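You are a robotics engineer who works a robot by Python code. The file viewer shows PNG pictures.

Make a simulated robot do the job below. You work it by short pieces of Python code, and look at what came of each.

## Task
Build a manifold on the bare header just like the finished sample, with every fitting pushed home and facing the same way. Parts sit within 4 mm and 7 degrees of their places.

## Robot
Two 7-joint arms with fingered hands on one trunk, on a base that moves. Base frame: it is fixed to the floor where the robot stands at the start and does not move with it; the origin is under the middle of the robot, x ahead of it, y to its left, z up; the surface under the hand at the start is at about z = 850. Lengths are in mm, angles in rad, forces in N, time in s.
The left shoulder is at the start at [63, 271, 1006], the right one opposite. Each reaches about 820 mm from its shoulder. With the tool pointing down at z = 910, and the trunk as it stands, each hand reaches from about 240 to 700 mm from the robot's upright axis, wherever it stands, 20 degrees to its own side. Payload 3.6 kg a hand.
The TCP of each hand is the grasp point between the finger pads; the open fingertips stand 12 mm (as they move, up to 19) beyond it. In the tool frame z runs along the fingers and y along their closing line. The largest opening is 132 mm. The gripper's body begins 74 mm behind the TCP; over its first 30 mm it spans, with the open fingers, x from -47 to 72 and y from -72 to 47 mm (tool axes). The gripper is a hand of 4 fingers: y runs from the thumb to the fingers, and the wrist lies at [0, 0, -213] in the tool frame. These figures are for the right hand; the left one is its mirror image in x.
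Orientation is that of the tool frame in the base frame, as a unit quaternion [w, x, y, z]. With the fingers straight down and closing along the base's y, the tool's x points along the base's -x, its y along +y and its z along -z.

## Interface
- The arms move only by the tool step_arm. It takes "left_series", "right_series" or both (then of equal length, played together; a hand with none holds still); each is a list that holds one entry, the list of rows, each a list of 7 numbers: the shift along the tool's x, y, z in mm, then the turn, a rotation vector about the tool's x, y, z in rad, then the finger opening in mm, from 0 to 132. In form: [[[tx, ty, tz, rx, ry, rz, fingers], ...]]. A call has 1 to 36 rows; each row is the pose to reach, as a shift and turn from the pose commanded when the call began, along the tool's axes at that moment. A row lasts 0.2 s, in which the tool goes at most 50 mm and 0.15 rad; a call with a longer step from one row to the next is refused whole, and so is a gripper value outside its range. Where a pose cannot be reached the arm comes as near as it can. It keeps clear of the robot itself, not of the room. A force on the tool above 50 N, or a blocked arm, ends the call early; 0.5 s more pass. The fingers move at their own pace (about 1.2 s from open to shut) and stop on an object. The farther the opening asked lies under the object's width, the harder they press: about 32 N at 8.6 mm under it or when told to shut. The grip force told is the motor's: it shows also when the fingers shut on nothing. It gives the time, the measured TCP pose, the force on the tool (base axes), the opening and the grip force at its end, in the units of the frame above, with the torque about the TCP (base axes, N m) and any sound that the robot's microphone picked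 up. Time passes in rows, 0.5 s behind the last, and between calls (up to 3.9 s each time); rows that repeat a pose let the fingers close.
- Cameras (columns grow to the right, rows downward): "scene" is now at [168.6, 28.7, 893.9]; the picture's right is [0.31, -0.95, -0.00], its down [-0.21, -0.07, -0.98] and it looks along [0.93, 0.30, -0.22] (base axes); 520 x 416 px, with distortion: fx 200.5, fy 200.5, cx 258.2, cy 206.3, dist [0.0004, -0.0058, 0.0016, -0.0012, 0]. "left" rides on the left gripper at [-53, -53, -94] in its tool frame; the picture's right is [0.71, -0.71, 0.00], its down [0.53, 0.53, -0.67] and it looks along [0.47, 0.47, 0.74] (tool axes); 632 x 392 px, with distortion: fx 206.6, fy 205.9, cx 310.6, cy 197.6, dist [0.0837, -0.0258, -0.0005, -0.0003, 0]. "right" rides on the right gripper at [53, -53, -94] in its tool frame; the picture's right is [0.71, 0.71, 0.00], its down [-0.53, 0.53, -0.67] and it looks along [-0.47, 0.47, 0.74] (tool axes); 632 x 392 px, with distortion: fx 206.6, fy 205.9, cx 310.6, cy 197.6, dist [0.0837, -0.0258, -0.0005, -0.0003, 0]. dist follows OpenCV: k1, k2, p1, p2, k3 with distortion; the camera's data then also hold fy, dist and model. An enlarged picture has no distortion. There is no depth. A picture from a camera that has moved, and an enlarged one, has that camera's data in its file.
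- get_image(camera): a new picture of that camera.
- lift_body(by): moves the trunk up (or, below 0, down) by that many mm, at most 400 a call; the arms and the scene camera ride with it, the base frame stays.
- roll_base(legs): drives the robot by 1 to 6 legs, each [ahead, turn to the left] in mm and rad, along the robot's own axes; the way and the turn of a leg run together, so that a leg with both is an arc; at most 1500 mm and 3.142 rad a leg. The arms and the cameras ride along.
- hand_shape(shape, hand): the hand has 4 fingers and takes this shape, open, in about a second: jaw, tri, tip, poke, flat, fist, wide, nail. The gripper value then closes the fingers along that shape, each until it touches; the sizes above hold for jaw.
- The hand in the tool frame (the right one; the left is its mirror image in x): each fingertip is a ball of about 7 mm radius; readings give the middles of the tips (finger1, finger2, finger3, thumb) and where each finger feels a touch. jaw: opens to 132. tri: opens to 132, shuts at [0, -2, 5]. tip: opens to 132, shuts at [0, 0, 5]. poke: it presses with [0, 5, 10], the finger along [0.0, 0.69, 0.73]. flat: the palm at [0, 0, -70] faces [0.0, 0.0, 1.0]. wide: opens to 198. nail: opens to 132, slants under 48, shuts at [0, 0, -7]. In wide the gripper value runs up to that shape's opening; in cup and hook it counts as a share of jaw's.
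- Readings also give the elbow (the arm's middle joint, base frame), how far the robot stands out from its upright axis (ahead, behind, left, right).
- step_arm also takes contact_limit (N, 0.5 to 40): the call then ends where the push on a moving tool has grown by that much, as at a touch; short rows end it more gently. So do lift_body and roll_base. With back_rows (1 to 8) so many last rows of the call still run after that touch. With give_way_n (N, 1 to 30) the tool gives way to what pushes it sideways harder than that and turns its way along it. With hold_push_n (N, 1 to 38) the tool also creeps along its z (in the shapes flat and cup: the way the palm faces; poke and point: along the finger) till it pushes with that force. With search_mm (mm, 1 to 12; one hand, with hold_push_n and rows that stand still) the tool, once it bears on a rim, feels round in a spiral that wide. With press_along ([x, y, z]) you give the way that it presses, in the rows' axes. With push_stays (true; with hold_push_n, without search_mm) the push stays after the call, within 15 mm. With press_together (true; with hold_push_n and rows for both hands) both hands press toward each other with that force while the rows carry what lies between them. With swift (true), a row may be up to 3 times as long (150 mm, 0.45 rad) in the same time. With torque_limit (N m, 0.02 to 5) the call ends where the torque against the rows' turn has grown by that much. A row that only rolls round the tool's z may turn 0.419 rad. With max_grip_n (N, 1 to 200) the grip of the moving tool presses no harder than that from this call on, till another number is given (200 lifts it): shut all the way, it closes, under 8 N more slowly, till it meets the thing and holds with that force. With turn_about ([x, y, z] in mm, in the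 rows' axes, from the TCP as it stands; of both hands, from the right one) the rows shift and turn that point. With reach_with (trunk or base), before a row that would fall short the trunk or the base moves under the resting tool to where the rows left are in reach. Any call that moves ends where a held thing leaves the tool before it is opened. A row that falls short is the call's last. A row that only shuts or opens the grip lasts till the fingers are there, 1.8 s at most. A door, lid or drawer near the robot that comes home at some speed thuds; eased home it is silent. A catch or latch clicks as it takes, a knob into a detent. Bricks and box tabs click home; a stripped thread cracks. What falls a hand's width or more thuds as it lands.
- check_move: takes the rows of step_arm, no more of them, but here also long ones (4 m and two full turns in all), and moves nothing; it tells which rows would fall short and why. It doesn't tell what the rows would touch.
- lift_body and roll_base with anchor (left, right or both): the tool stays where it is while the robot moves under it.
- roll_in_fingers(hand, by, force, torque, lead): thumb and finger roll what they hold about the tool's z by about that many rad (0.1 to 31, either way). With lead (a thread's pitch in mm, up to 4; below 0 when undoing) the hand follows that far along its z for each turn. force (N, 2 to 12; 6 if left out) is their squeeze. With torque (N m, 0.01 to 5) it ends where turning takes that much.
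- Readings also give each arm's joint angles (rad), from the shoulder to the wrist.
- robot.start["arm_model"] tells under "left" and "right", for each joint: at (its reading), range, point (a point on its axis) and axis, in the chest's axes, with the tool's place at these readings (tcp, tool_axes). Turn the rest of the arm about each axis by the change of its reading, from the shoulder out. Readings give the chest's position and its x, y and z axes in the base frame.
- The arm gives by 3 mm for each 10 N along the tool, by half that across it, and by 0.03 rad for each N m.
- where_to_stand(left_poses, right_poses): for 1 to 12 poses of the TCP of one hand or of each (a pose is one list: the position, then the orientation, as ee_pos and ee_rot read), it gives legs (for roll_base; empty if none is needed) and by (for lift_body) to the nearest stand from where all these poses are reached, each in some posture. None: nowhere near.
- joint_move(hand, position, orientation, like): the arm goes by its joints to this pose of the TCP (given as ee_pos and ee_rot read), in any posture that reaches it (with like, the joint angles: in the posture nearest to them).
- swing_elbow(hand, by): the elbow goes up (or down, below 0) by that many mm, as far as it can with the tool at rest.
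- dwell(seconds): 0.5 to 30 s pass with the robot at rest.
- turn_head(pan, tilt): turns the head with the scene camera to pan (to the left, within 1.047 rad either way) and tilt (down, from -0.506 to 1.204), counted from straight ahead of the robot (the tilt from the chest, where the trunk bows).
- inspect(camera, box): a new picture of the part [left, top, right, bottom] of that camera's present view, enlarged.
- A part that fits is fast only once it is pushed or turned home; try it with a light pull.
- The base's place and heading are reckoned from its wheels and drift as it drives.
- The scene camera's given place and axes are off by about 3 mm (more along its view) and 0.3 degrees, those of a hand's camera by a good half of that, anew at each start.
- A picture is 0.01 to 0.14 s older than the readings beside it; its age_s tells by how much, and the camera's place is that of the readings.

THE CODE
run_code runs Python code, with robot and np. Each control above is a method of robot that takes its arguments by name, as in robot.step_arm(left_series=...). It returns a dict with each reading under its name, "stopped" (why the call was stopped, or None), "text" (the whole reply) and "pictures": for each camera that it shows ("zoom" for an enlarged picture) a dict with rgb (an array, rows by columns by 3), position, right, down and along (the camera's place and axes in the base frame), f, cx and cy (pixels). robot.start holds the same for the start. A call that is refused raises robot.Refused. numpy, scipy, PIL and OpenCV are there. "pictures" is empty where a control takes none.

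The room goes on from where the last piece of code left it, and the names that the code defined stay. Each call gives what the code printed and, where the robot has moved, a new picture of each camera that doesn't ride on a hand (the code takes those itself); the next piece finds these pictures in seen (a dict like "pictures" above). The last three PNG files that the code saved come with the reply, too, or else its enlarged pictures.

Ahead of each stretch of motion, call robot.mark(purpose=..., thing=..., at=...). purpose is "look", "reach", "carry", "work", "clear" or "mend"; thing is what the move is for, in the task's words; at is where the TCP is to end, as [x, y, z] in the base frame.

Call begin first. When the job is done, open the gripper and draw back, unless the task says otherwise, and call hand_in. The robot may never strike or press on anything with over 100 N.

Request:
begin()

```text
The code runs in /workdir/runs/start0.
time: 0.0
left_ee_pos: [429.8, 376.7, 1142.6]
left_ee_rot: [0.0, 0.0, 1.0, 0.0]
left_force: [0.3, -0.7, -0.3]
left_ft_torque: [-0.03, 0.01, -0.04]
left_finger_gap: 131.6
left_grip_force: 0.2
left_shape: jaw
left_fingertips: [[-72.9, 0.4, 5.3], [-0.9, 72.7, 5.1], [72.8, -0.3, 5.5], [0.0, -73.4, 5.5]]
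left_joint angles: [2.656, 1.318, -1.972, 1.274, -0.909, 2.011, -1.126]
left_elbow: [189.1, 466.6, 1217.1]
right_ee_pos: [416.0, -50.4, 1177.4]
right_ee_rot: [-0.001, -0.002, 1.0, 0.001]
right_force: [-0.2, -0.5, 0.8]
right_ft_torque: [0.03, 0.0, -0.01]
right_finger_gap: 132.0
right_grip_force: 0.1
right_shape: jaw
right_fingertips: [[72.0, -0.6, 5.2], [-0.4, 72.3, 4.5], [-72.4, -0.5, 4.7], [-0.2, -73.0, 4.7]]
right_joint angles: [2.599, 0.572, -1.597, 0.881, 2.41, -2.012, -0.592]
right_elbow: [261.9, -247.3, 1248.8]
trunk travel left (down, up): [-250.0, 426.0]
robot x, y, heading: [3.8, 3.7, -0.002]
stands out: [510.0, 260.0, 539.0, 334.0]
chest position: [29.4, -0.4, 973.2]
chest axes: [[0.9904, 0.0, -0.138], [0.0, 1.0, 0.0], [0.138, 0.0, 0.9904]]
head pan, tilt: [0.312, 0.218]
at 0 s; pictures: scene
```

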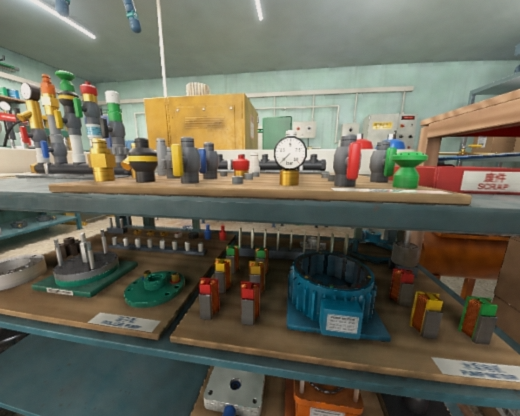

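```python
from PIL import Image
import json
print({k:v for k,v in robot.start.items() if k not in ('pictures','text')})
def sv(p,name,s=1):
    im=Image.fromarray(np.asarray(p['rgb']).astype('uint8'))
    if s!=1: im=im.resize((int(im.width*s),int(im.height*s)),Image.LANCZOS)
    im.save(name)
L=robot.get_image(camera='left');R=robot.get_image(camera='right')
print(L['text'])
print({k:v for k,v in L['pictures']['left'].items() if k!='rgb'})
sv(L['pictures']['left'],'L.png',2);sv(R['pictures']['right'],'R.png',2)
S=robot.get_image(camera='scene');sv(S['pictures']['scene'],'S.png',2)
```

```text
{'stopped': None, 'time': 0.0, 'left_ee_pos': [429.8, 376.7, 1142.6], 'left_ee_rot': [0.0, 0.0, 1.0, 0.0], 'left_force': [0.3, -0.7, -0.3], 'left_ft_torque': [-0.03, 0.01, -0.04], 'left_finger_gap': 131.6, 'left_grip_force': 0.2, 'left_shape': 'jaw', 'left_fingertips': [[-72.9, 0.4, 5.3], [-0.9, 72.7, 5.1], [72.8, -0.3, 5.5], [0.0, -73.4, 5.5]], 'left_joint angles': [2.656, 1.318, -1.972, 1.274, -0.909, 2.011, -1.126], 'left_elbow': [189.1, 466.6, 1217.1], 'right_ee_pos': [416.0, -50.4, 1177.4], 'right_ee_rot': [-0.001, -0.002, 1.0, 0.001], 'right_force': [-0.2, -0.5, 0.8], 'right_ft_torque': [0.03, 0.0, -0.01], 'right_finger_gap': 132.0, 'right_grip_force': 0.1, 'right_shape': 'jaw', 'right_fingertips': [[72.0, -0.6, 5.2], [-0.4, 72.3, 4.5], [-72.4, -0.5, 4.7], [-0.2, -73.0, 4.7]], 'right_joint angles': [2.599, 0.572, -1.597, 0.881, 2.41, -2.012, -0.592], 'right_elbow': [261.9, -247.3, 1248.8], 'trunk travel left (down, up)': [-250.0, 426.0], 'robot x, y, heading': [3.8, 3.7, -0.002], 'stands out': [510.0, 260.0, 539.0, 334.0], 'chest position': [29.4, -0.4, 973.2], 'chest axes': [[0.9904, 0.0, -0.138], [0.0, 1.0, 0.0], [0.138, 0.0, 0.9904]], 'head pan, tilt': [0.312, 0.218], 'arm_model':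 {'left': {'at': [2.65709, 1.31755, -1.97135, 1.27357, -0.91019, 2.01114, -1.12644], 'range': [[-1.15192, 2.96706], [-0.40143, 2.56563], [-2.56563, 2.56563], [0.03491, 2.51327], [-2.86234, 2.86234], [-2.00713, 2.00713], [-3.00197, 3.00197]], 'point': [[18.9, 214.5, 1.4], [28.3, 271.4, 37.6], [51.1, 334.6, 102.8], [125.1, 464.2, 264.8], [195.0, 452.4, 330.6], [341.9, 376.3, 435.4], [349.5, 376.3, 380.9]], 'axis': [[0.0003, -0.9553, -0.2956], [-0.8853, -0.1377, 0.4442], [-0.2441, -0.6754, -0.6959], [0.6609, 0.4093, -0.629], [-0.75, 0.3888, -0.5351], [0.4257, 0.9029, 0.0593], [-0.1382, 0.0002, 0.9904]], 'slides': [False, False, False, False, False, False, False], 'tcp': [371.3, 376.3, 224.6], 'tool_axes': [[-0.9904, -0.0001, -0.1382], [-0.0001, 1.0, -0.0002], [0.1382, -0.0002, -0.9904]]}, 'right': {'at': [2.59897, 0.5716, -1.59715, 0.88087, 2.41082, -2.01149, -0.59114], 'range': [[-1.15192, 2.96706], [-0.40143, 2.56563], [-2.56563, 2.56563], [0.03491, 2.51327], [-2.86234, 2.86234], [-2.00713, 2.00713], [-3.00197, 3.00197]], 'point': [[18.9, -214.6, 1.4], [29.3, -271.6, 37.0], [75.8, -272.8, 118.3], [188.9, -246.9, 305.6], [237.7, -196.2, 371.9], [323.9, -49.2, 468.3], [331.5, -49.2, 413.8]], 'axis': [[-0.0003, -0.9554, 0.2955], [0.8568, -0.1526, -0.4925], [0.4966, -0.0126, 0.8679], [-0.8529, 0.1785, 0.4906], [0.4404, 0.7508, 0.4924], [0.8223, -0.5575, 0.1146], [0.1382, 0.0002, -0.9904]], 'slides': [False, False, False, False, False, False, False], 'tcp': [353.3, -49.1, 257.5], 'tool_axes': [[-0.9904, 0.0002, -0.1382], [0.0002, 1.0, 0.0002], [0.1382, 0.0002, -0.9904]]}}}
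taken
{'position': array([ 483.9,  321.4, 1236.1]), 'right': array([-7.075e-01, -7.067e-01,  4.000e-04]), 'down': array([-0.5258,  0.5269,  0.6677]), 'along': array([-0.4721,  0.4722, -0.7444]), 'f': 206.6, 'cx': 310.6, 'cy': 197.6, 'fy': 205.9, 'dist': array([ 0.0837, -0.0258, -0.0005, -0.0003,  0.    ]), 'model': 'radial', 'age_s': 0.04}
at 0 s; pictures: L.png, R.png, S.png
```

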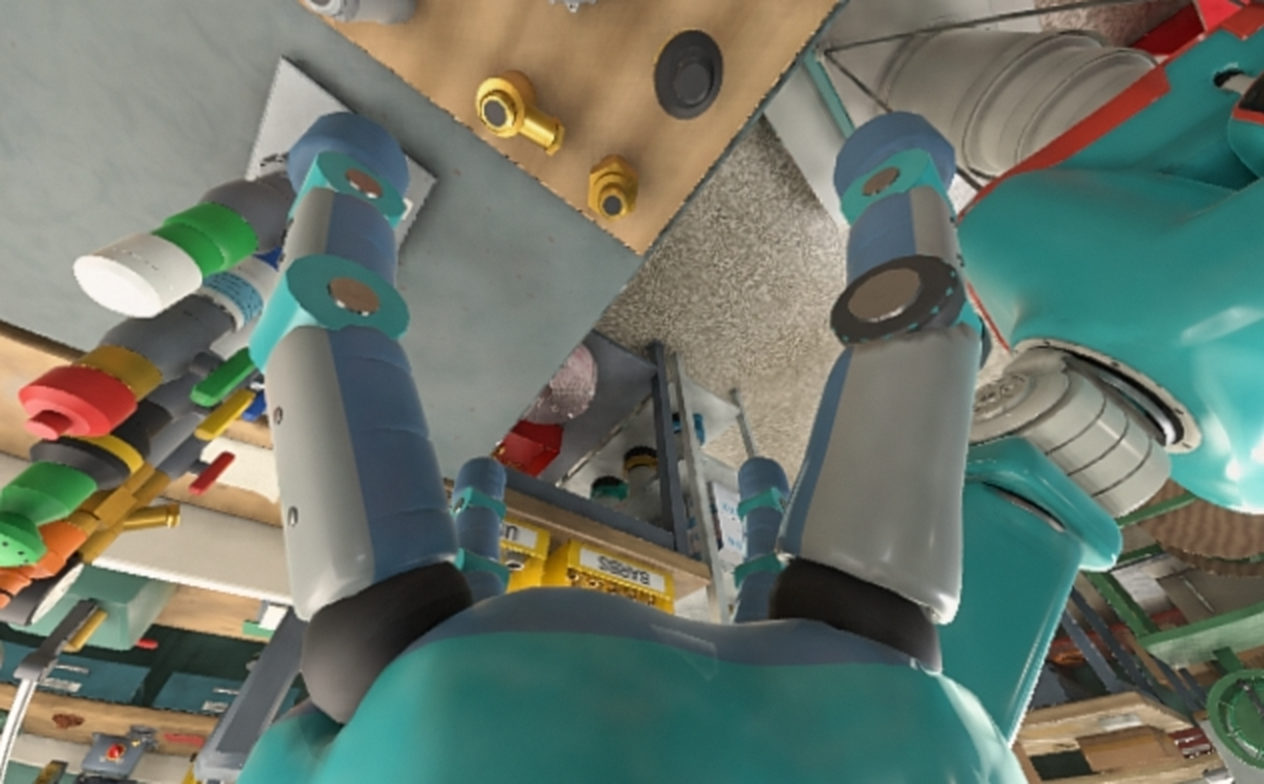

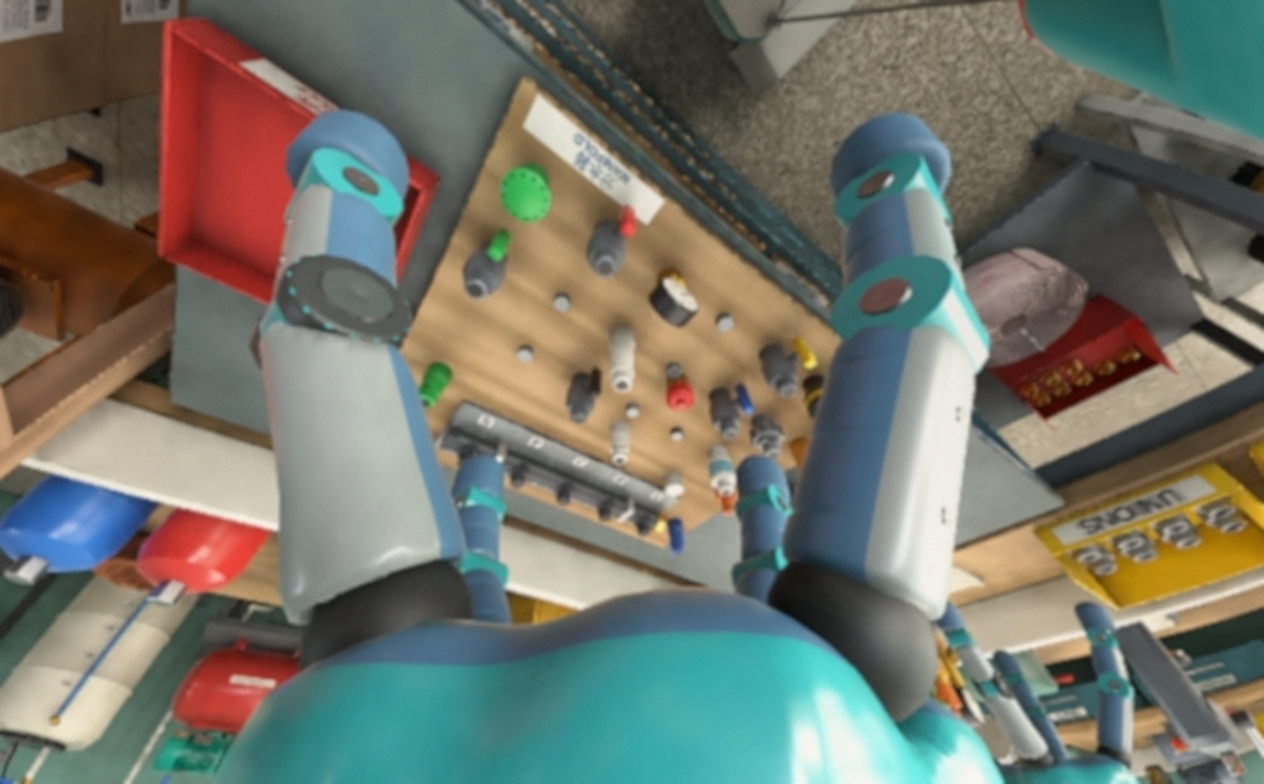

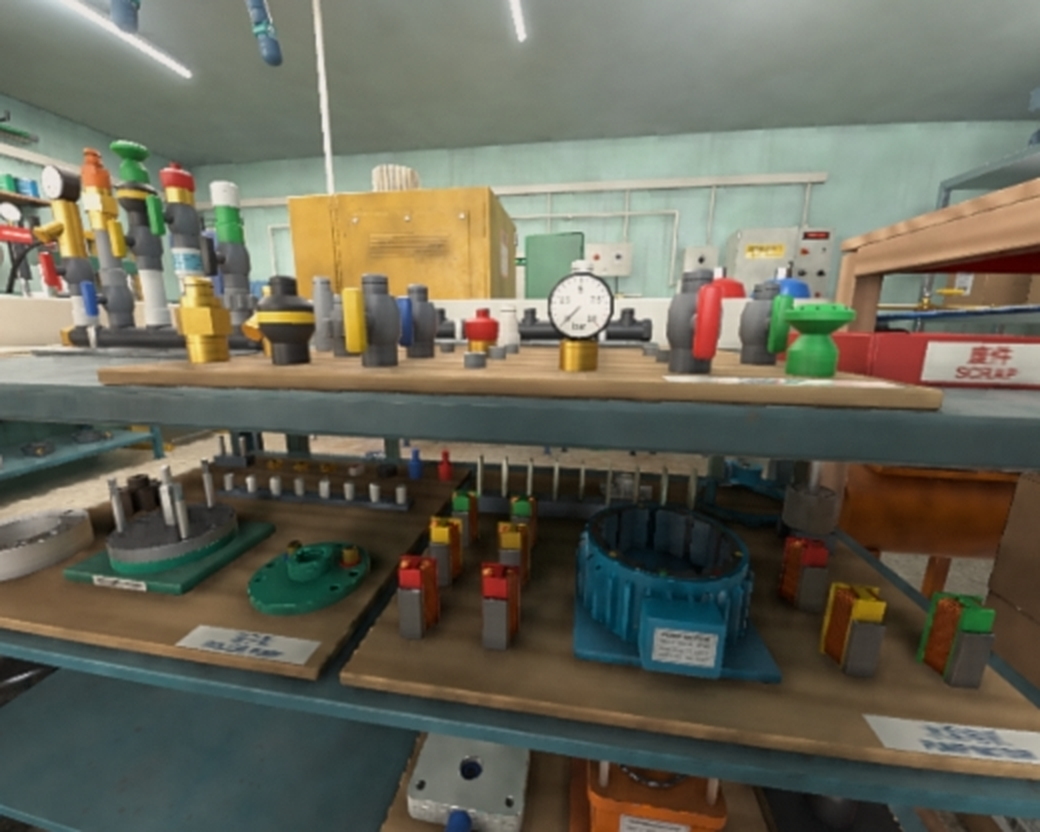

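```python
Z={}
def zoom(cam,box,name):
    r=robot.inspect(camera=cam,box=box)
    p=r['pictures']['zoom']; Z[name]=p
    sv(p,name+'.png')
    print(name,p['rgb'].shape,{k:v for k,v in p.items() if k!='rgb'})
    return p
S0=S['pictures']['scene'];L0=L['pictures']['left'];R0=R['pictures']['right']
zoom('scene',[10,60,150,190],'s_sample')
zoom('scene',[80,115,260,200],'s_l')
zoom('scene',[250,115,440,205],'s_r')
```

```text
s_sample (417, 520, 3) {'position': array([168.6,  28.7, 893.9]), 'right': array([ 3.069e-01, -9.517e-01, -2.000e-04]), 'down': array([-0.2065, -0.0664, -0.9762]), 'along': array([ 0.9291,  0.2997, -0.2169]), 'f': 621.9, 'cx': 821.9, 'cy': 467.9, 'age_s': 0.041}
s_l (417, 520, 3) {'position': array([168.6,  28.7, 893.9]), 'right': array([ 3.069e-01, -9.517e-01, -2.000e-04]), 'down': array([-0.2065, -0.0664, -0.9762]), 'along': array([ 0.9291,  0.2997, -0.2169]), 'f': 577.1, 'cx': 514.6, 'cy': 350.1, 'age_s': 0.041}
s_r (417, 520, 3) {'position': array([168.6,  28.7, 893.9]), 'right': array([ 3.069e-01, -9.517e-01, -2.000e-04]), 'down': array([-0.2065, -0.0664, -0.9762]), 'along': array([ 0.9291,  0.2997, -0.2169]), 'f': 542.9, 'cx': 22.0, 'cy': 335.6, 'age_s': 0.041}
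at 0 s; pictures: s_sample.png, s_l.png, s_r.png
```

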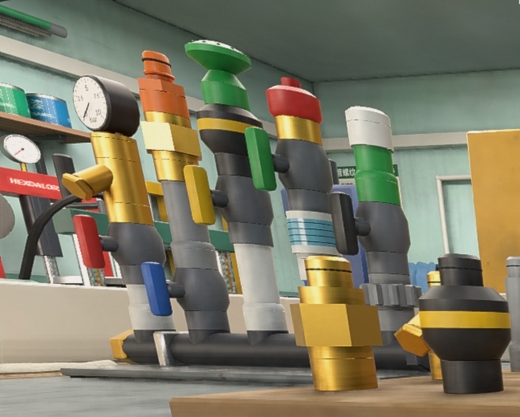

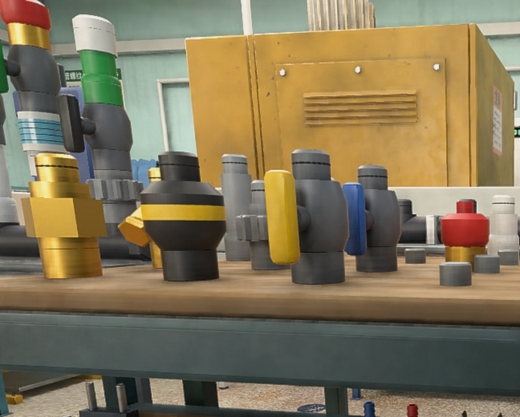

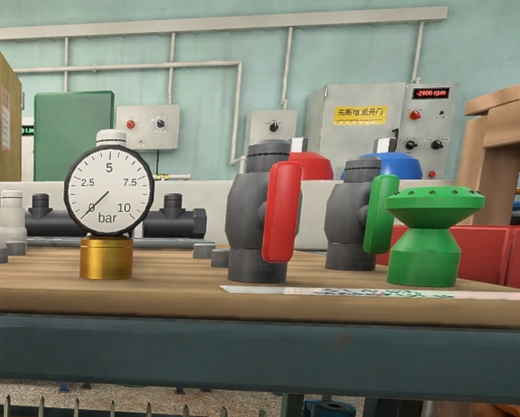

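```python
zoom('scene',[10,65,100,137],'s_sample_top')
zoom('scene',[15,115,105,187],'s_sample_bot')
zoom('scene',[60,75,150,147],'s_sample_top2')
```

```text
s_sample_top (417, 520, 3) {'position': array([168.6,  28.7, 893.9]), 'right': array([ 3.069e-01, -9.517e-01, -2.000e-04]), 'down': array([-0.2065, -0.0664, -0.9762]), 'along': array([ 0.9291,  0.2997, -0.2169]), 'f': 1090.2, 'cx': 1381.0, 'cy': 793.9, 'age_s': 0.041}
s_sample_bot (417, 520, 3) {'position': array([168.6,  28.7, 893.9]), 'right': array([ 3.069e-01, -9.517e-01, -2.000e-04]), 'down': array([-0.2065, -0.0664, -0.9762]), 'along': array([ 0.9291,  0.2997, -0.2169]), 'f': 1115.6, 'cx': 1371.6, 'cy': 522.3, 'age_s': 0.041}
s_sample_top2 (417, 520, 3) {'position': array([168.6,  28.7, 893.9]), 'right': array([ 3.069e-01, -9.517e-01, -2.000e-04]), 'down': array([-0.2065, -0.0664, -0.9762]), 'along': array([ 0.9291,  0.2997, -0.2169]), 'f': 1133.8, 'cx': 1131.4, 'cy': 753.3, 'age_s': 0.041}
at 0 s; pictures: s_sample_top.png, s_sample_bot.png, s_sample_top2.png
```

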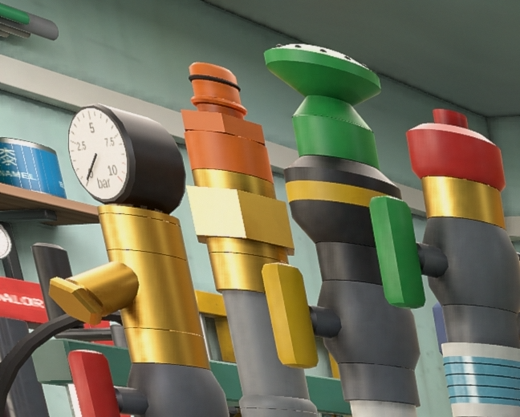

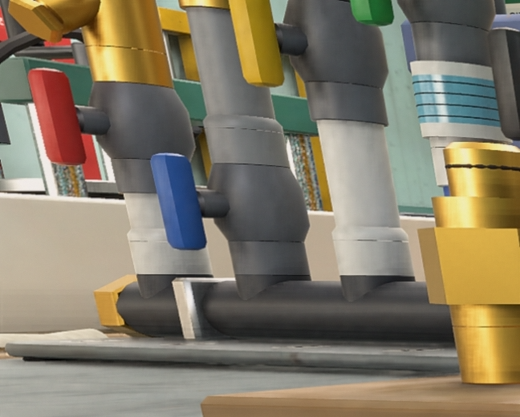

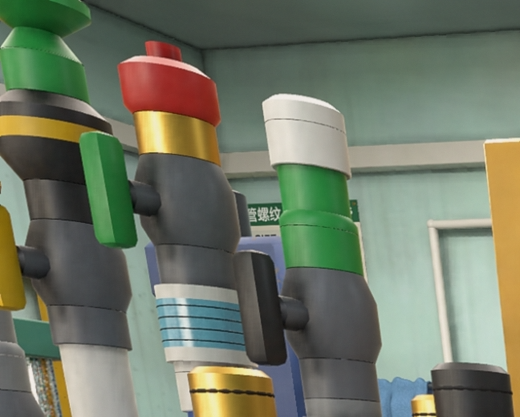

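```python
zoom('right',[195,30,430,290],'r_board')
zoom('left',[0,20,240,310],'l_sample')
zoom('left',[130,0,420,140],'l_board')
```

```text
r_board (389, 632, 3) {'position': array([ 364.7, -100.9, 1269. ]), 'right': array([-0.7074,  0.7069, -0.0008]), 'down': array([0.5255, 0.5266, 0.6682]), 'along': array([ 0.4728,  0.4722, -0.744 ]), 'f': 318.4, 'cx': 313.1, 'cy': 248.5, 'age_s': 0.032}
l_sample (389, 632, 3) {'position': array([ 483.9,  321.4, 1236.1]), 'right': array([-7.075e-01, -7.067e-01,  4.000e-04]), 'down': array([-0.5258,  0.5269,  0.6677]), 'along': array([-0.4721,  0.4722, -0.7444]), 'f': 285.4, 'cx': 555.0, 'cy': 237.8, 'age_s': 0.04}
l_board (389, 632, 3) {'position': array([ 483.9,  321.4, 1236.1]), 'right': array([-7.075e-01, -7.067e-01,  4.000e-04]), 'down': array([-0.5258,  0.5269,  0.6677]), 'along': array([-0.4721,  0.4722, -0.7444]), 'f': 468.4, 'cx': 389.9, 'cy': 470.1, 'age_s': 0.04}
at 0 s; pictures: r_board.png, l_sample.png, l_board.png
```

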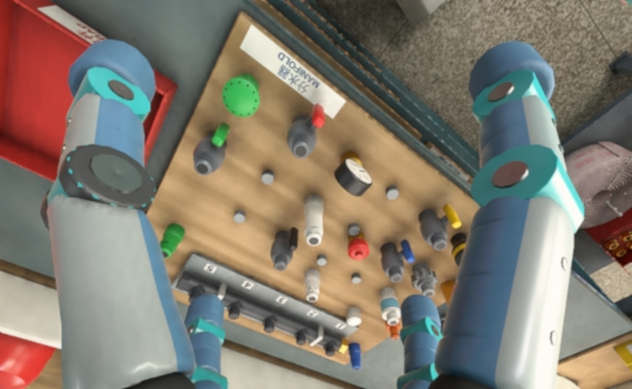

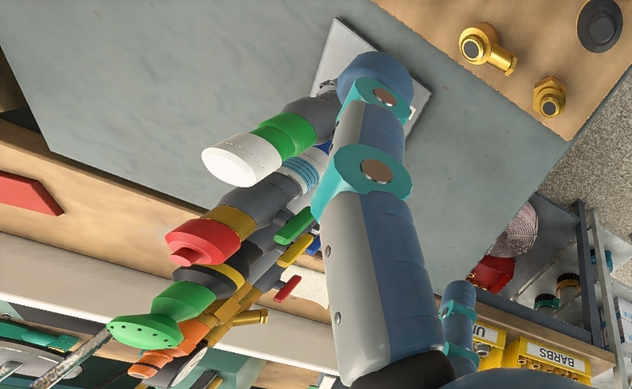

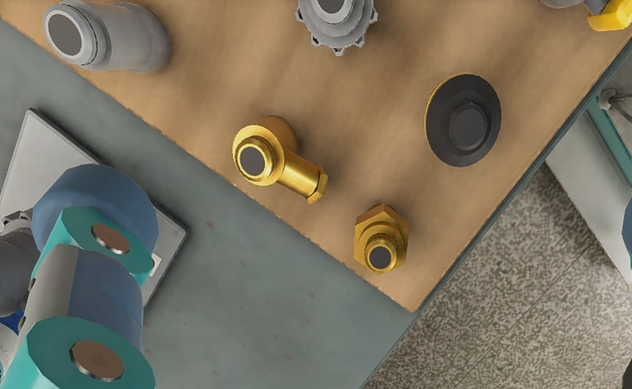

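```python
import cv2
from scipy.spatial.transform import Rotation as Rot
from PIL import ImageDraw
def K(p): return np.array([[p['f'],0,p['cx']],[0,p.get('fy',p['f']),p['cy']],[0,0,1.]])
def D(p): return np.array(p['dist'],float) if 'dist' in p and p['dist'] is not None else np.zeros(5)
def Rc(p): return np.array([p['right'],p['down'],p['along']],float)
def ray(p,u,v):
    x=cv2.undistortPointsIter(np.array([[[u,v]]],float),K(p),D(p),None,None,(3,100,1e-10))[0,0]
    d=Rc(p).T@np.array([x[0],x[1],1.]); return np.array(p['position'],float),d/np.linalg.norm(d)
def onz(p,u,v,z):
    o,d=ray(p,u,v); return o+d*(z-o[2])/d[2]
def proj(p,X):
    X=np.atleast_2d(np.array(X,float)); c=(X-np.array(p['position']))@Rc(p).T
    x=c[:,0]/c[:,2];y=c[:,1]/c[:,2];k1,k2,p1,p2,k3=D(p);r2=x*x+y*y
    f=1+k1*r2+k2*r2**2+k3*r2**3
    xd=x*f+2*p1*x*y+p2*(r2+2*x*x);yd=y*f+p1*(r2+2*y*y)+2*p2*x*y
    o=np.stack([p['f']*xd+p['cx'],p.get('fy',p['f'])*yd+p['cy']],1)
    o[(c[:,2]<=0)|(r2>3.6)]=-1e4
    return o
def tri(*obs):
    A=np.zeros((3,3));b=np.zeros(3);rs=[]
    for p,u,v in obs:
        o,d=ray(p,u,v);M=np.eye(3)-np.outer(d,d);A+=M;b+=M@o;rs.append((o,M))
    X=np.linalg.solve(A,b)
    return X.round(1),[round(float(np.linalg.norm(M@(X-o))),1) for o,M in rs]
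def topview(p,z,xr,yr,s=1.5,grid=50):
    xs=np.arange(xr[1],xr[0],-1/s);ys=np.arange(yr[1],yr[0],-1/s)
    Y,X=np.meshgrid(ys,xs)
    uv=proj(p,np.stack([X.ravel(),Y.ravel(),np.full(X.size,z)],1)).reshape(X.shape+(2,)).astype('float32')
    im=Image.fromarray(cv2.remap(np.asarray(p['rgb']).astype('uint8'),uv[...,0],uv[...,1],cv2.INTER_CUBIC))
    d=ImageDraw.Draw(im)
    if grid:
      for x in range(int(np.ceil(xr[0]/grid)*grid),int(xr[1]),grid):
        d.line([(0,(xr[1]-x)*s),(12,(xr[1]-x)*s)],fill='yellow');d.text((14,(xr[1]-x)*s-5),str(x),fill='yellow')
        for y in range(int(np.ceil(yr[0]/grid)*grid),int(yr[1]),grid):
            a,b=(yr[1]-y)*s,(xr[1]-x)*s; d.line([(a-3,b),(a+3,b)],fill='cyan');d.line([(a,b-3),(a,b+3)],fill='cyan')
      for y in range(int(np.ceil(yr[0]/grid)*grid),int(yr[1]),grid):
        d.text(((yr[1]-y)*s-8,2),str(y),fill='yellow')
    return im
print(tri((S0,471,196),(R0,263,39)))  # board's near right corner
print(tri((S0,49,184.5),(L0,320.5,127)))  # near left corner
topview(R0,860,(250,850),(-300,500)).save('a.png')
topview(L0,860,(250,850),(100,900)).save('b.png')
```

```text
(array([ 444.1, -126.1,  858.3]), [1.0, 1.0])
(array([358.1, 421.4, 861.5]), [0.5, 0.5])
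at 0 s; pictures: a.png, b.png
```

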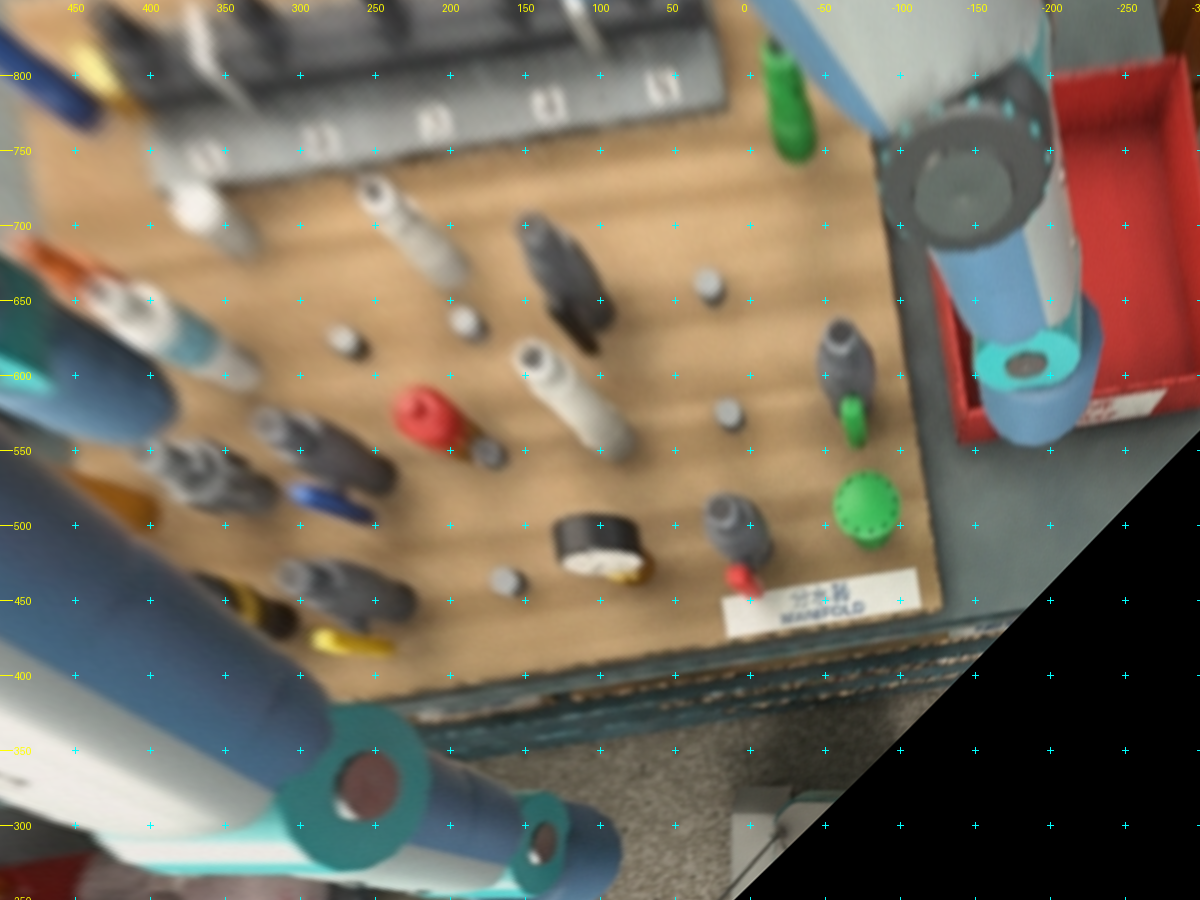

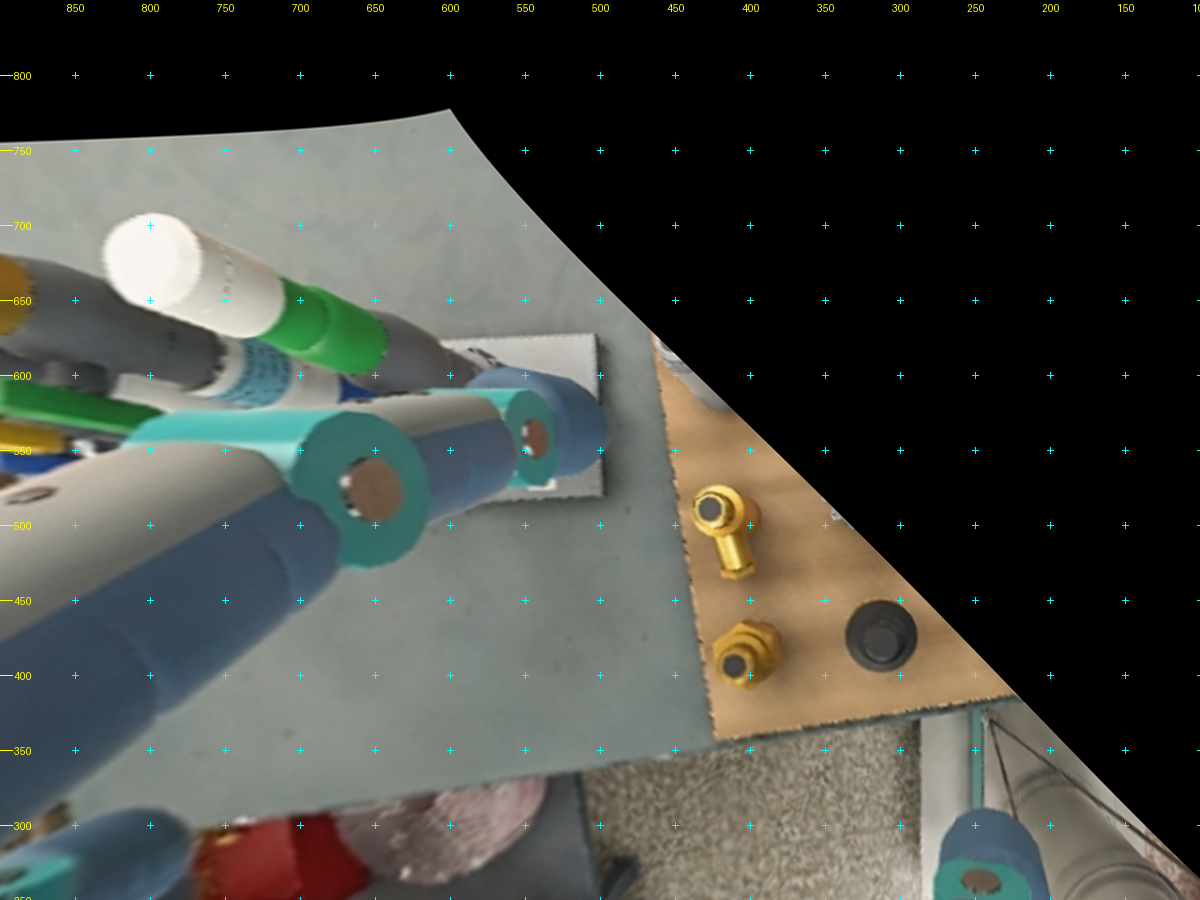

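```python
def qdown(yaw):
    R=Rot.from_euler('z',yaw,degrees=True)*Rot.from_quat([0,1,0,0])
    x,y,z,w=R.as_quat(); return [w,x,y,z]
for nm,hand,ps in [('Lhdr','left',[[780,370,920],[800,220,920],[780,370,1100],[800,220,1100]]),
                   ('Rhdr','right',[[830,60,920],[800,220,920],[830,60,1100],[800,220,1100]]),
                   ('Rall','right',[[830,60,920],[780,370,920],[830,60,1100],[780,370,1100],[500,-80,900],[750,-30,900]]),
                   ('Lall','left',[[830,60,920],[780,370,920],[830,60,1100],[780,370,1100],[410,400,900],[450,230,900]])]:
    r=robot.where_to_stand(**{hand+'_poses':[p+qdown(9) for p in ps]})
    print(nm,r['text'])
r=robot.where_to_stand(left_poses=[p+qdown(9) for p in [[830,60,920],[780,370,920],[830,60,1100],[780,370,1100]]],right_poses=[p+qdown(9) for p in [[830,60,920],[780,370,920],[830,60,1100],[780,370,1100]]]);print(r['text'])
zoom('right',[320,0,632,150],'r_base')
zoom('left',[340,0,632,280],'l_base')
zoom('scene',[100,250,420,416],'s_low')
```

```text
Lhdr legs: [[0.0, 0.785], [106.1, 0.0], [0.0, -1.833]]
by: 200.0
Rhdr legs: [[0.0, 0.785], [106.1, 0.0], [0.0, 0.785]]
by: 200.0
Rall legs: [[0.0, 1.107], [167.7, 0.0], [0.0, 0.464]]
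by: 200.0
Lall legs: [[0.0, 0.785], [106.1, 0.0], [0.0, -2.356]]
by: 300.0
legs: None
by: None
r_base (389, 632, 3) {'position': array([ 364.7, -100.9, 1269. ]), 'right': array([-0.7074,  0.7069, -0.0008]), 'down': array([0.5255, 0.5266, 0.6682]), 'along': array([ 0.4728,  0.4722, -0.744 ]), 'f': 407.6, 'cx': -17.7, 'cy': 438.9, 'age_s': 0.032}
l_base (389, 632, 3) {'position': array([ 483.9,  321.4, 1236.1]), 'right': array([-7.075e-01, -7.067e-01,  4.000e-04]), 'down': array([-0.5258,  0.5269,  0.6677]), 'along': array([-0.4721,  0.4722, -0.7444]), 'f': 283.0, 'cx': 81.4, 'cy': 277.5, 'age_s': 0.04}
s_low (417, 520, 3) {'position': array([168.6,  28.7, 893.9]), 'right': array([ 3.069e-01, -9.517e-01, -2.000e-04]), 'down': array([-0.2065, -0.0664, -0.9762]), 'along': array([ 0.9291,  0.2997, -0.2169]), 'f': 321.1, 'cx': 255.6, 'cy': 54.8, 'age_s': 0.041}
at 0 s; pictures: scene, r_base.png, l_base.png, s_low.png
```

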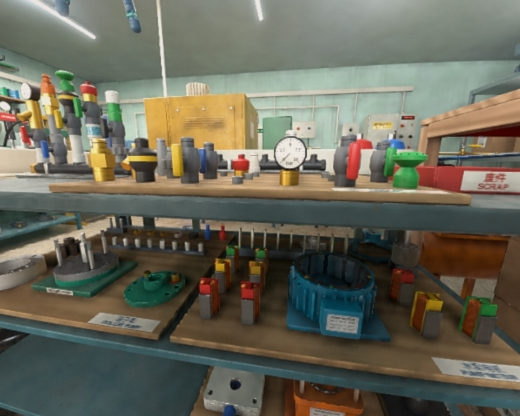

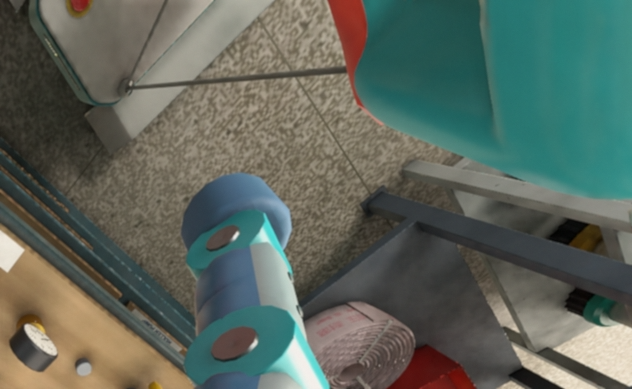

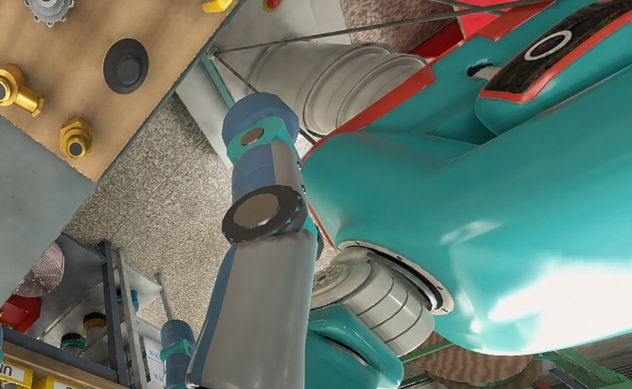

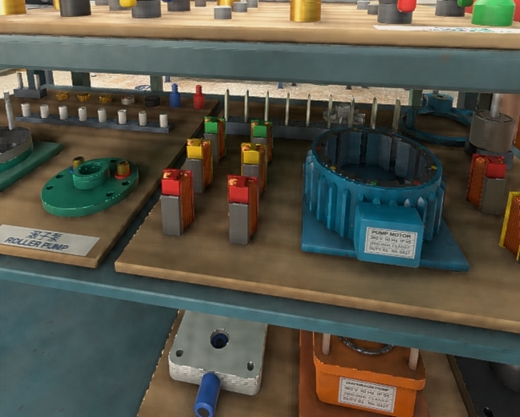

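```python
import time
def zq(cam,box):
    return robot.inspect(camera=cam,box=[int(round(b)) for b in box])['pictures']['zoom']
def tiles(cam,x0,y0,x1,y1,w,h):
    out=[]
    nx=int(np.ceil((x1-x0)/(w*0.85)));ny=int(np.ceil((y1-y0)/(h*0.85)))
    for x in np.linspace(x0,x1-w,max(nx,1)):
        for y in np.linspace(y0,y1-h,max(ny,1)):
            out.append(zq(cam,[x,y,x+w,y+h]))
    return out
def sample_img(tl,X):
    # X: (H,W,3) world points; pick from best tile
    H,W=X.shape[:2];out=np.zeros((H,W,3),'uint8');best=np.full((H,W),-1.)
    for p in tl:
        uv=proj(p,X.reshape(-1,3)).reshape(H,W,2).astype('float32');h,w=p['rgb'].shape[:2]
        m=np.minimum(np.minimum(uv[...,0],w-1-uv[...,0]),np.minimum(uv[...,1],h-1-uv[...,1]))
        sc=np.where(m>1,p['f']//100*1000+m,-1)
        im=cv2.remap(np.asarray(p['rgb']).astype('uint8'),uv[...,0],uv[...,1],cv2.INTER_CUBIC)
        k=sc>best;out[k]=im[k];best[k]=sc[k]
    return out
def vcam(tl,target,f,W=900,H=700,up=(0,0,1),level=False):
    o=np.array(tl[0]['position'],float);a=np.array(target,float)-o;a/=np.linalg.norm(a)
    a0=a.copy()
    if level: a[2]=0;a/=np.linalg.norm(a)
    r=np.cross(a,up);r/=np.linalg.norm(r);d=np.cross(a,r)
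    cx=W/2;cy=H/2-f*(a0@d)/(a0@a)
    U,V=np.meshgrid(np.arange(W),np.arange(H))
    X=o+500*(a+((U-cx)/f)[...,None]*r+((V-cy)/f)[...,None]*d)
    return dict(rgb=sample_img(tl,X),position=o,right=r,down=d,along=a,f=f,cx=cx,cy=cy)
t=time.time()
TS0=tiles('scene',0,55,450,215,88,70)+[S0]
TL0=tiles('left',0,0,420,330,126,78)+[L0]
TR0=tiles('right',190,30,440,290,112,70)+[R0]
print(time.time()-t,len(TS0),len(TL0),len(TR0))
pb=Z['r_base'];pl=Z['l_base']
print('rod foot',tri((pb,128,87),(pl,215,52)))
for uv in [(110,153),(85,113),(131,139),(90,103),(30,15),(270,2)]:
    print(uv,[onz(pb,*uv,z).round() for z in (50,150,250)])
v=vcam(TS0,[560,680,970],1300,1000,800,level=True);sv(v,'a.png');VS0s=v
v=vcam(TR0,[620,150,870],750,1100,850);sv(v,'b.png');VR0=v
v=vcam(TL0,[560,650,950],800,1000,900);sv(v,'c.png');VL0=v
```

```text
35.48578453063965 22 21 16
rod foot (array([186.3, 105.8, 257.3]), [0.7, 0.7])
(110, 153) [array([247., 225.,  50.]), array([256., 198., 150.]), array([266., 172., 250.])]
(85, 113) [array([245., 118.,  50.]), array([255., 100., 150.]), array([265.,  82., 250.])]
(131, 139) [array([195., 237.,  50.]), array([209., 209., 150.]), array([223., 182., 250.])]
(90, 103) [array([226., 111.,  50.]), array([238.,  94., 150.]), array([249.,  76., 250.])]
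(30, 15) [array([232., -95.,  50.]), array([243., -95., 150.]), array([254., -96., 250.])]
(270, 2) [array([-127.,  238.,   50.]), array([-87., 211., 150.]), array([-47., 183., 250.])]
at 0 s; pictures: a.png, b.png, c.png
```

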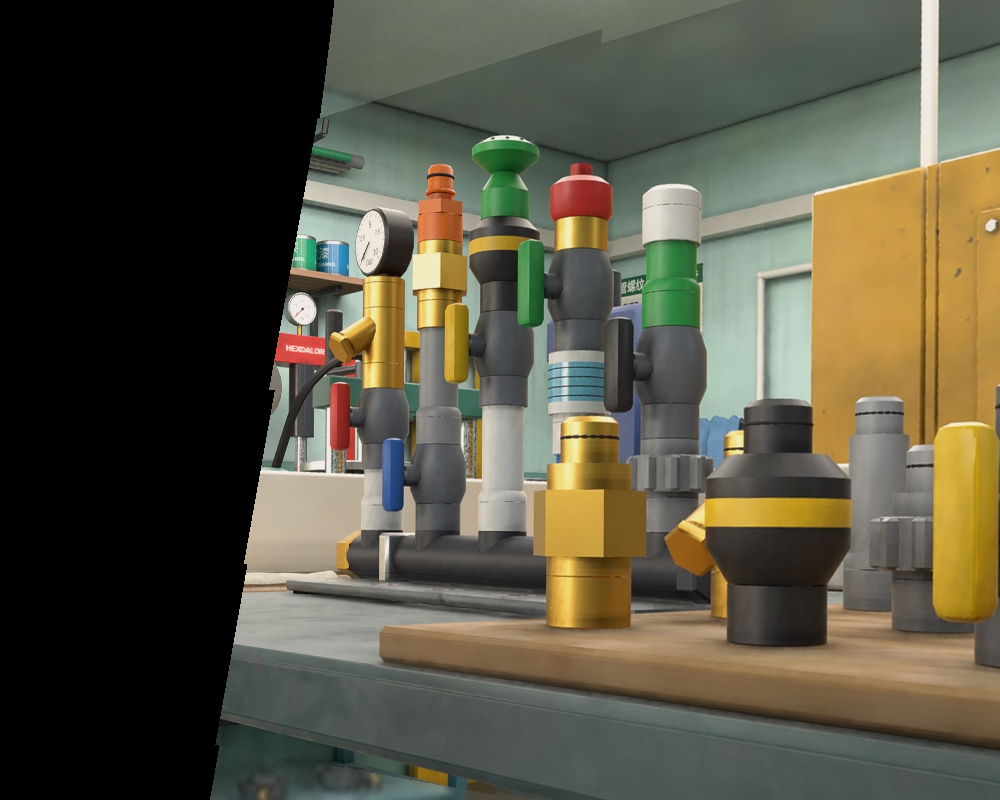

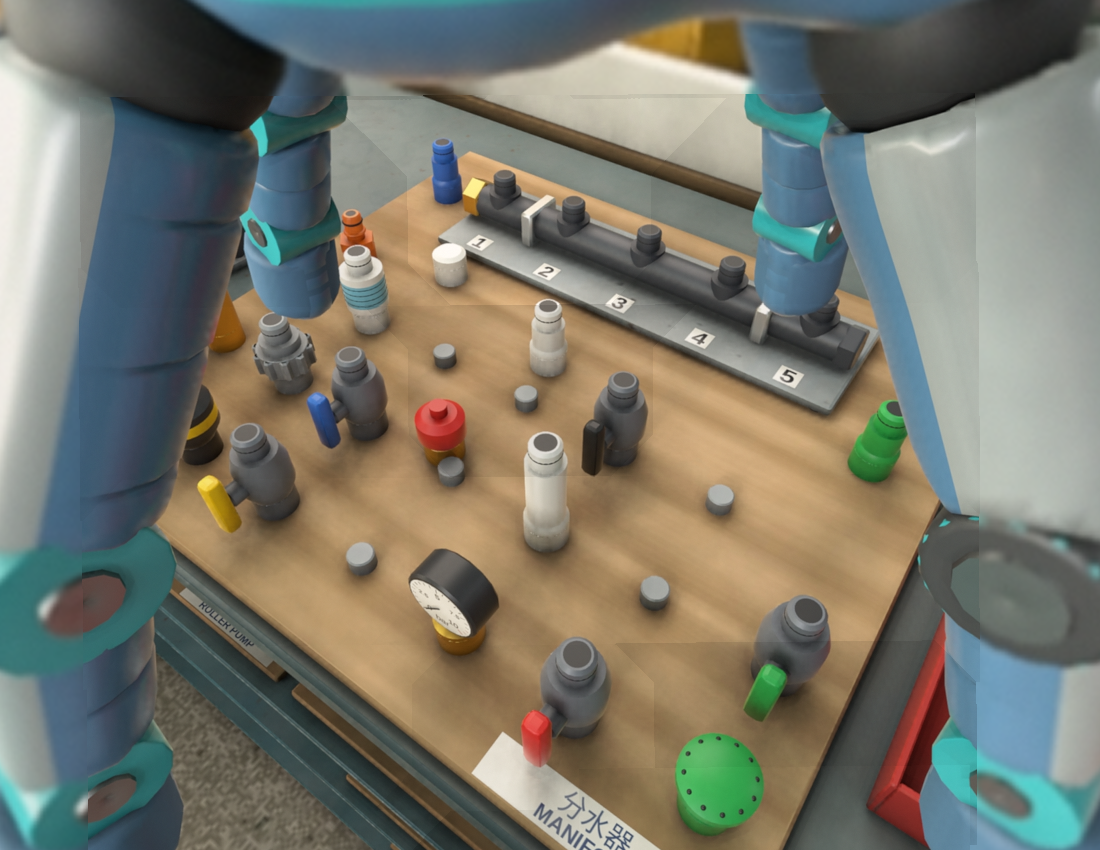

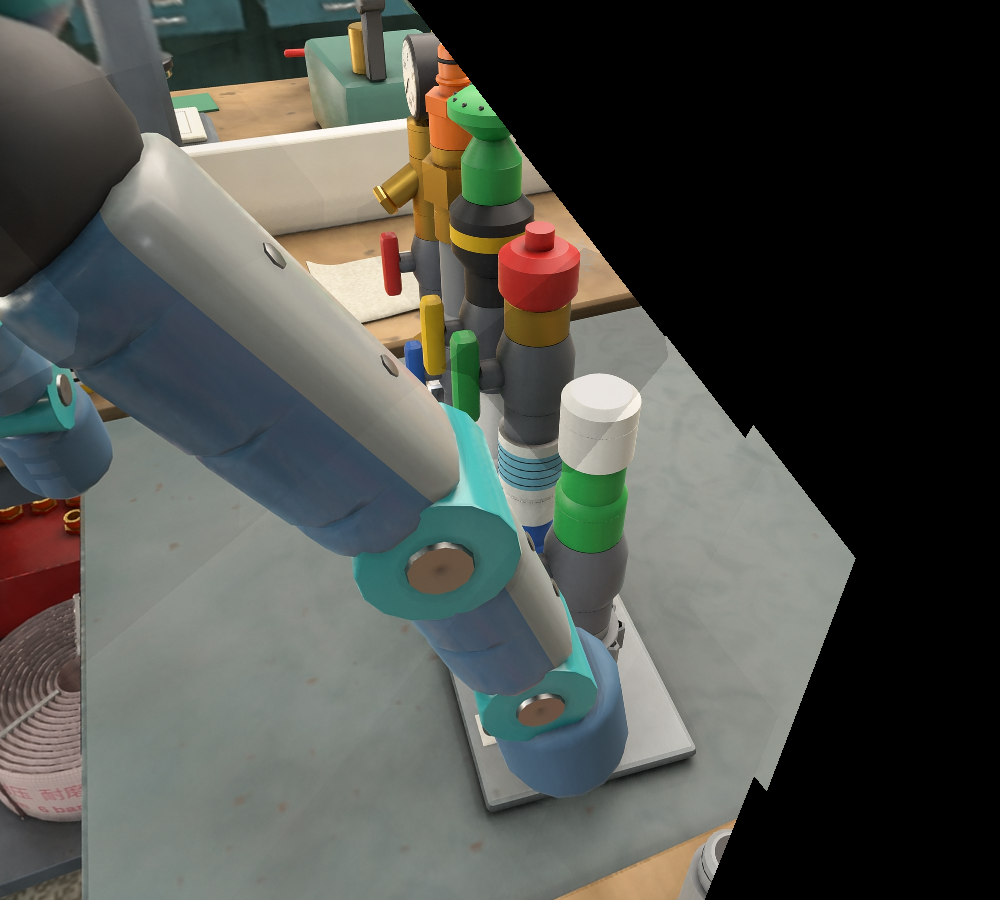

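```python
def topv(tl,z,xr,yr,s=2,grid=50):
    xs=np.arange(xr[1],xr[0],-1/s);ys=np.arange(yr[1],yr[0],-1/s)
    Y,X=np.meshgrid(ys,xs)
    im=Image.fromarray(sample_img(tl,np.stack([X,Y,np.full(X.shape,z)],2)))
    d=ImageDraw.Draw(im)
    if grid:
      for x in range(int(np.ceil(xr[0]/grid)*grid),int(xr[1]),grid):
        d.text((2,(xr[1]-x)*s-5),str(x),fill='yellow')
        for y in range(int(np.ceil(yr[0]/grid)*grid),int(yr[1]),grid):
            a,b=(yr[1]-y)*s,(xr[1]-x)*s; d.line([(a-3,b),(a+3,b)],fill='cyan');d.line([(a,b-3),(a,b+3)],fill='cyan')
      for y in range(int(np.ceil(yr[0]/grid)*grid),int(yr[1]),grid):
        d.text(((yr[1]-y)*s-8,2),str(y),fill='yellow')
    return im
topv(TR0,860,(380,900),(-140,500)).save('a.png')
v=vcam(TS0,[500,290,890],1400,1300,450,level=True);sv(v,'b.png');VS0l=v
v=vcam(TS0,[500,40,890],1400,1300,450,level=True);sv(v,'c.png');VS0r=v
```

```text
at 0 s; pictures: a.png, b.png, c.png
```

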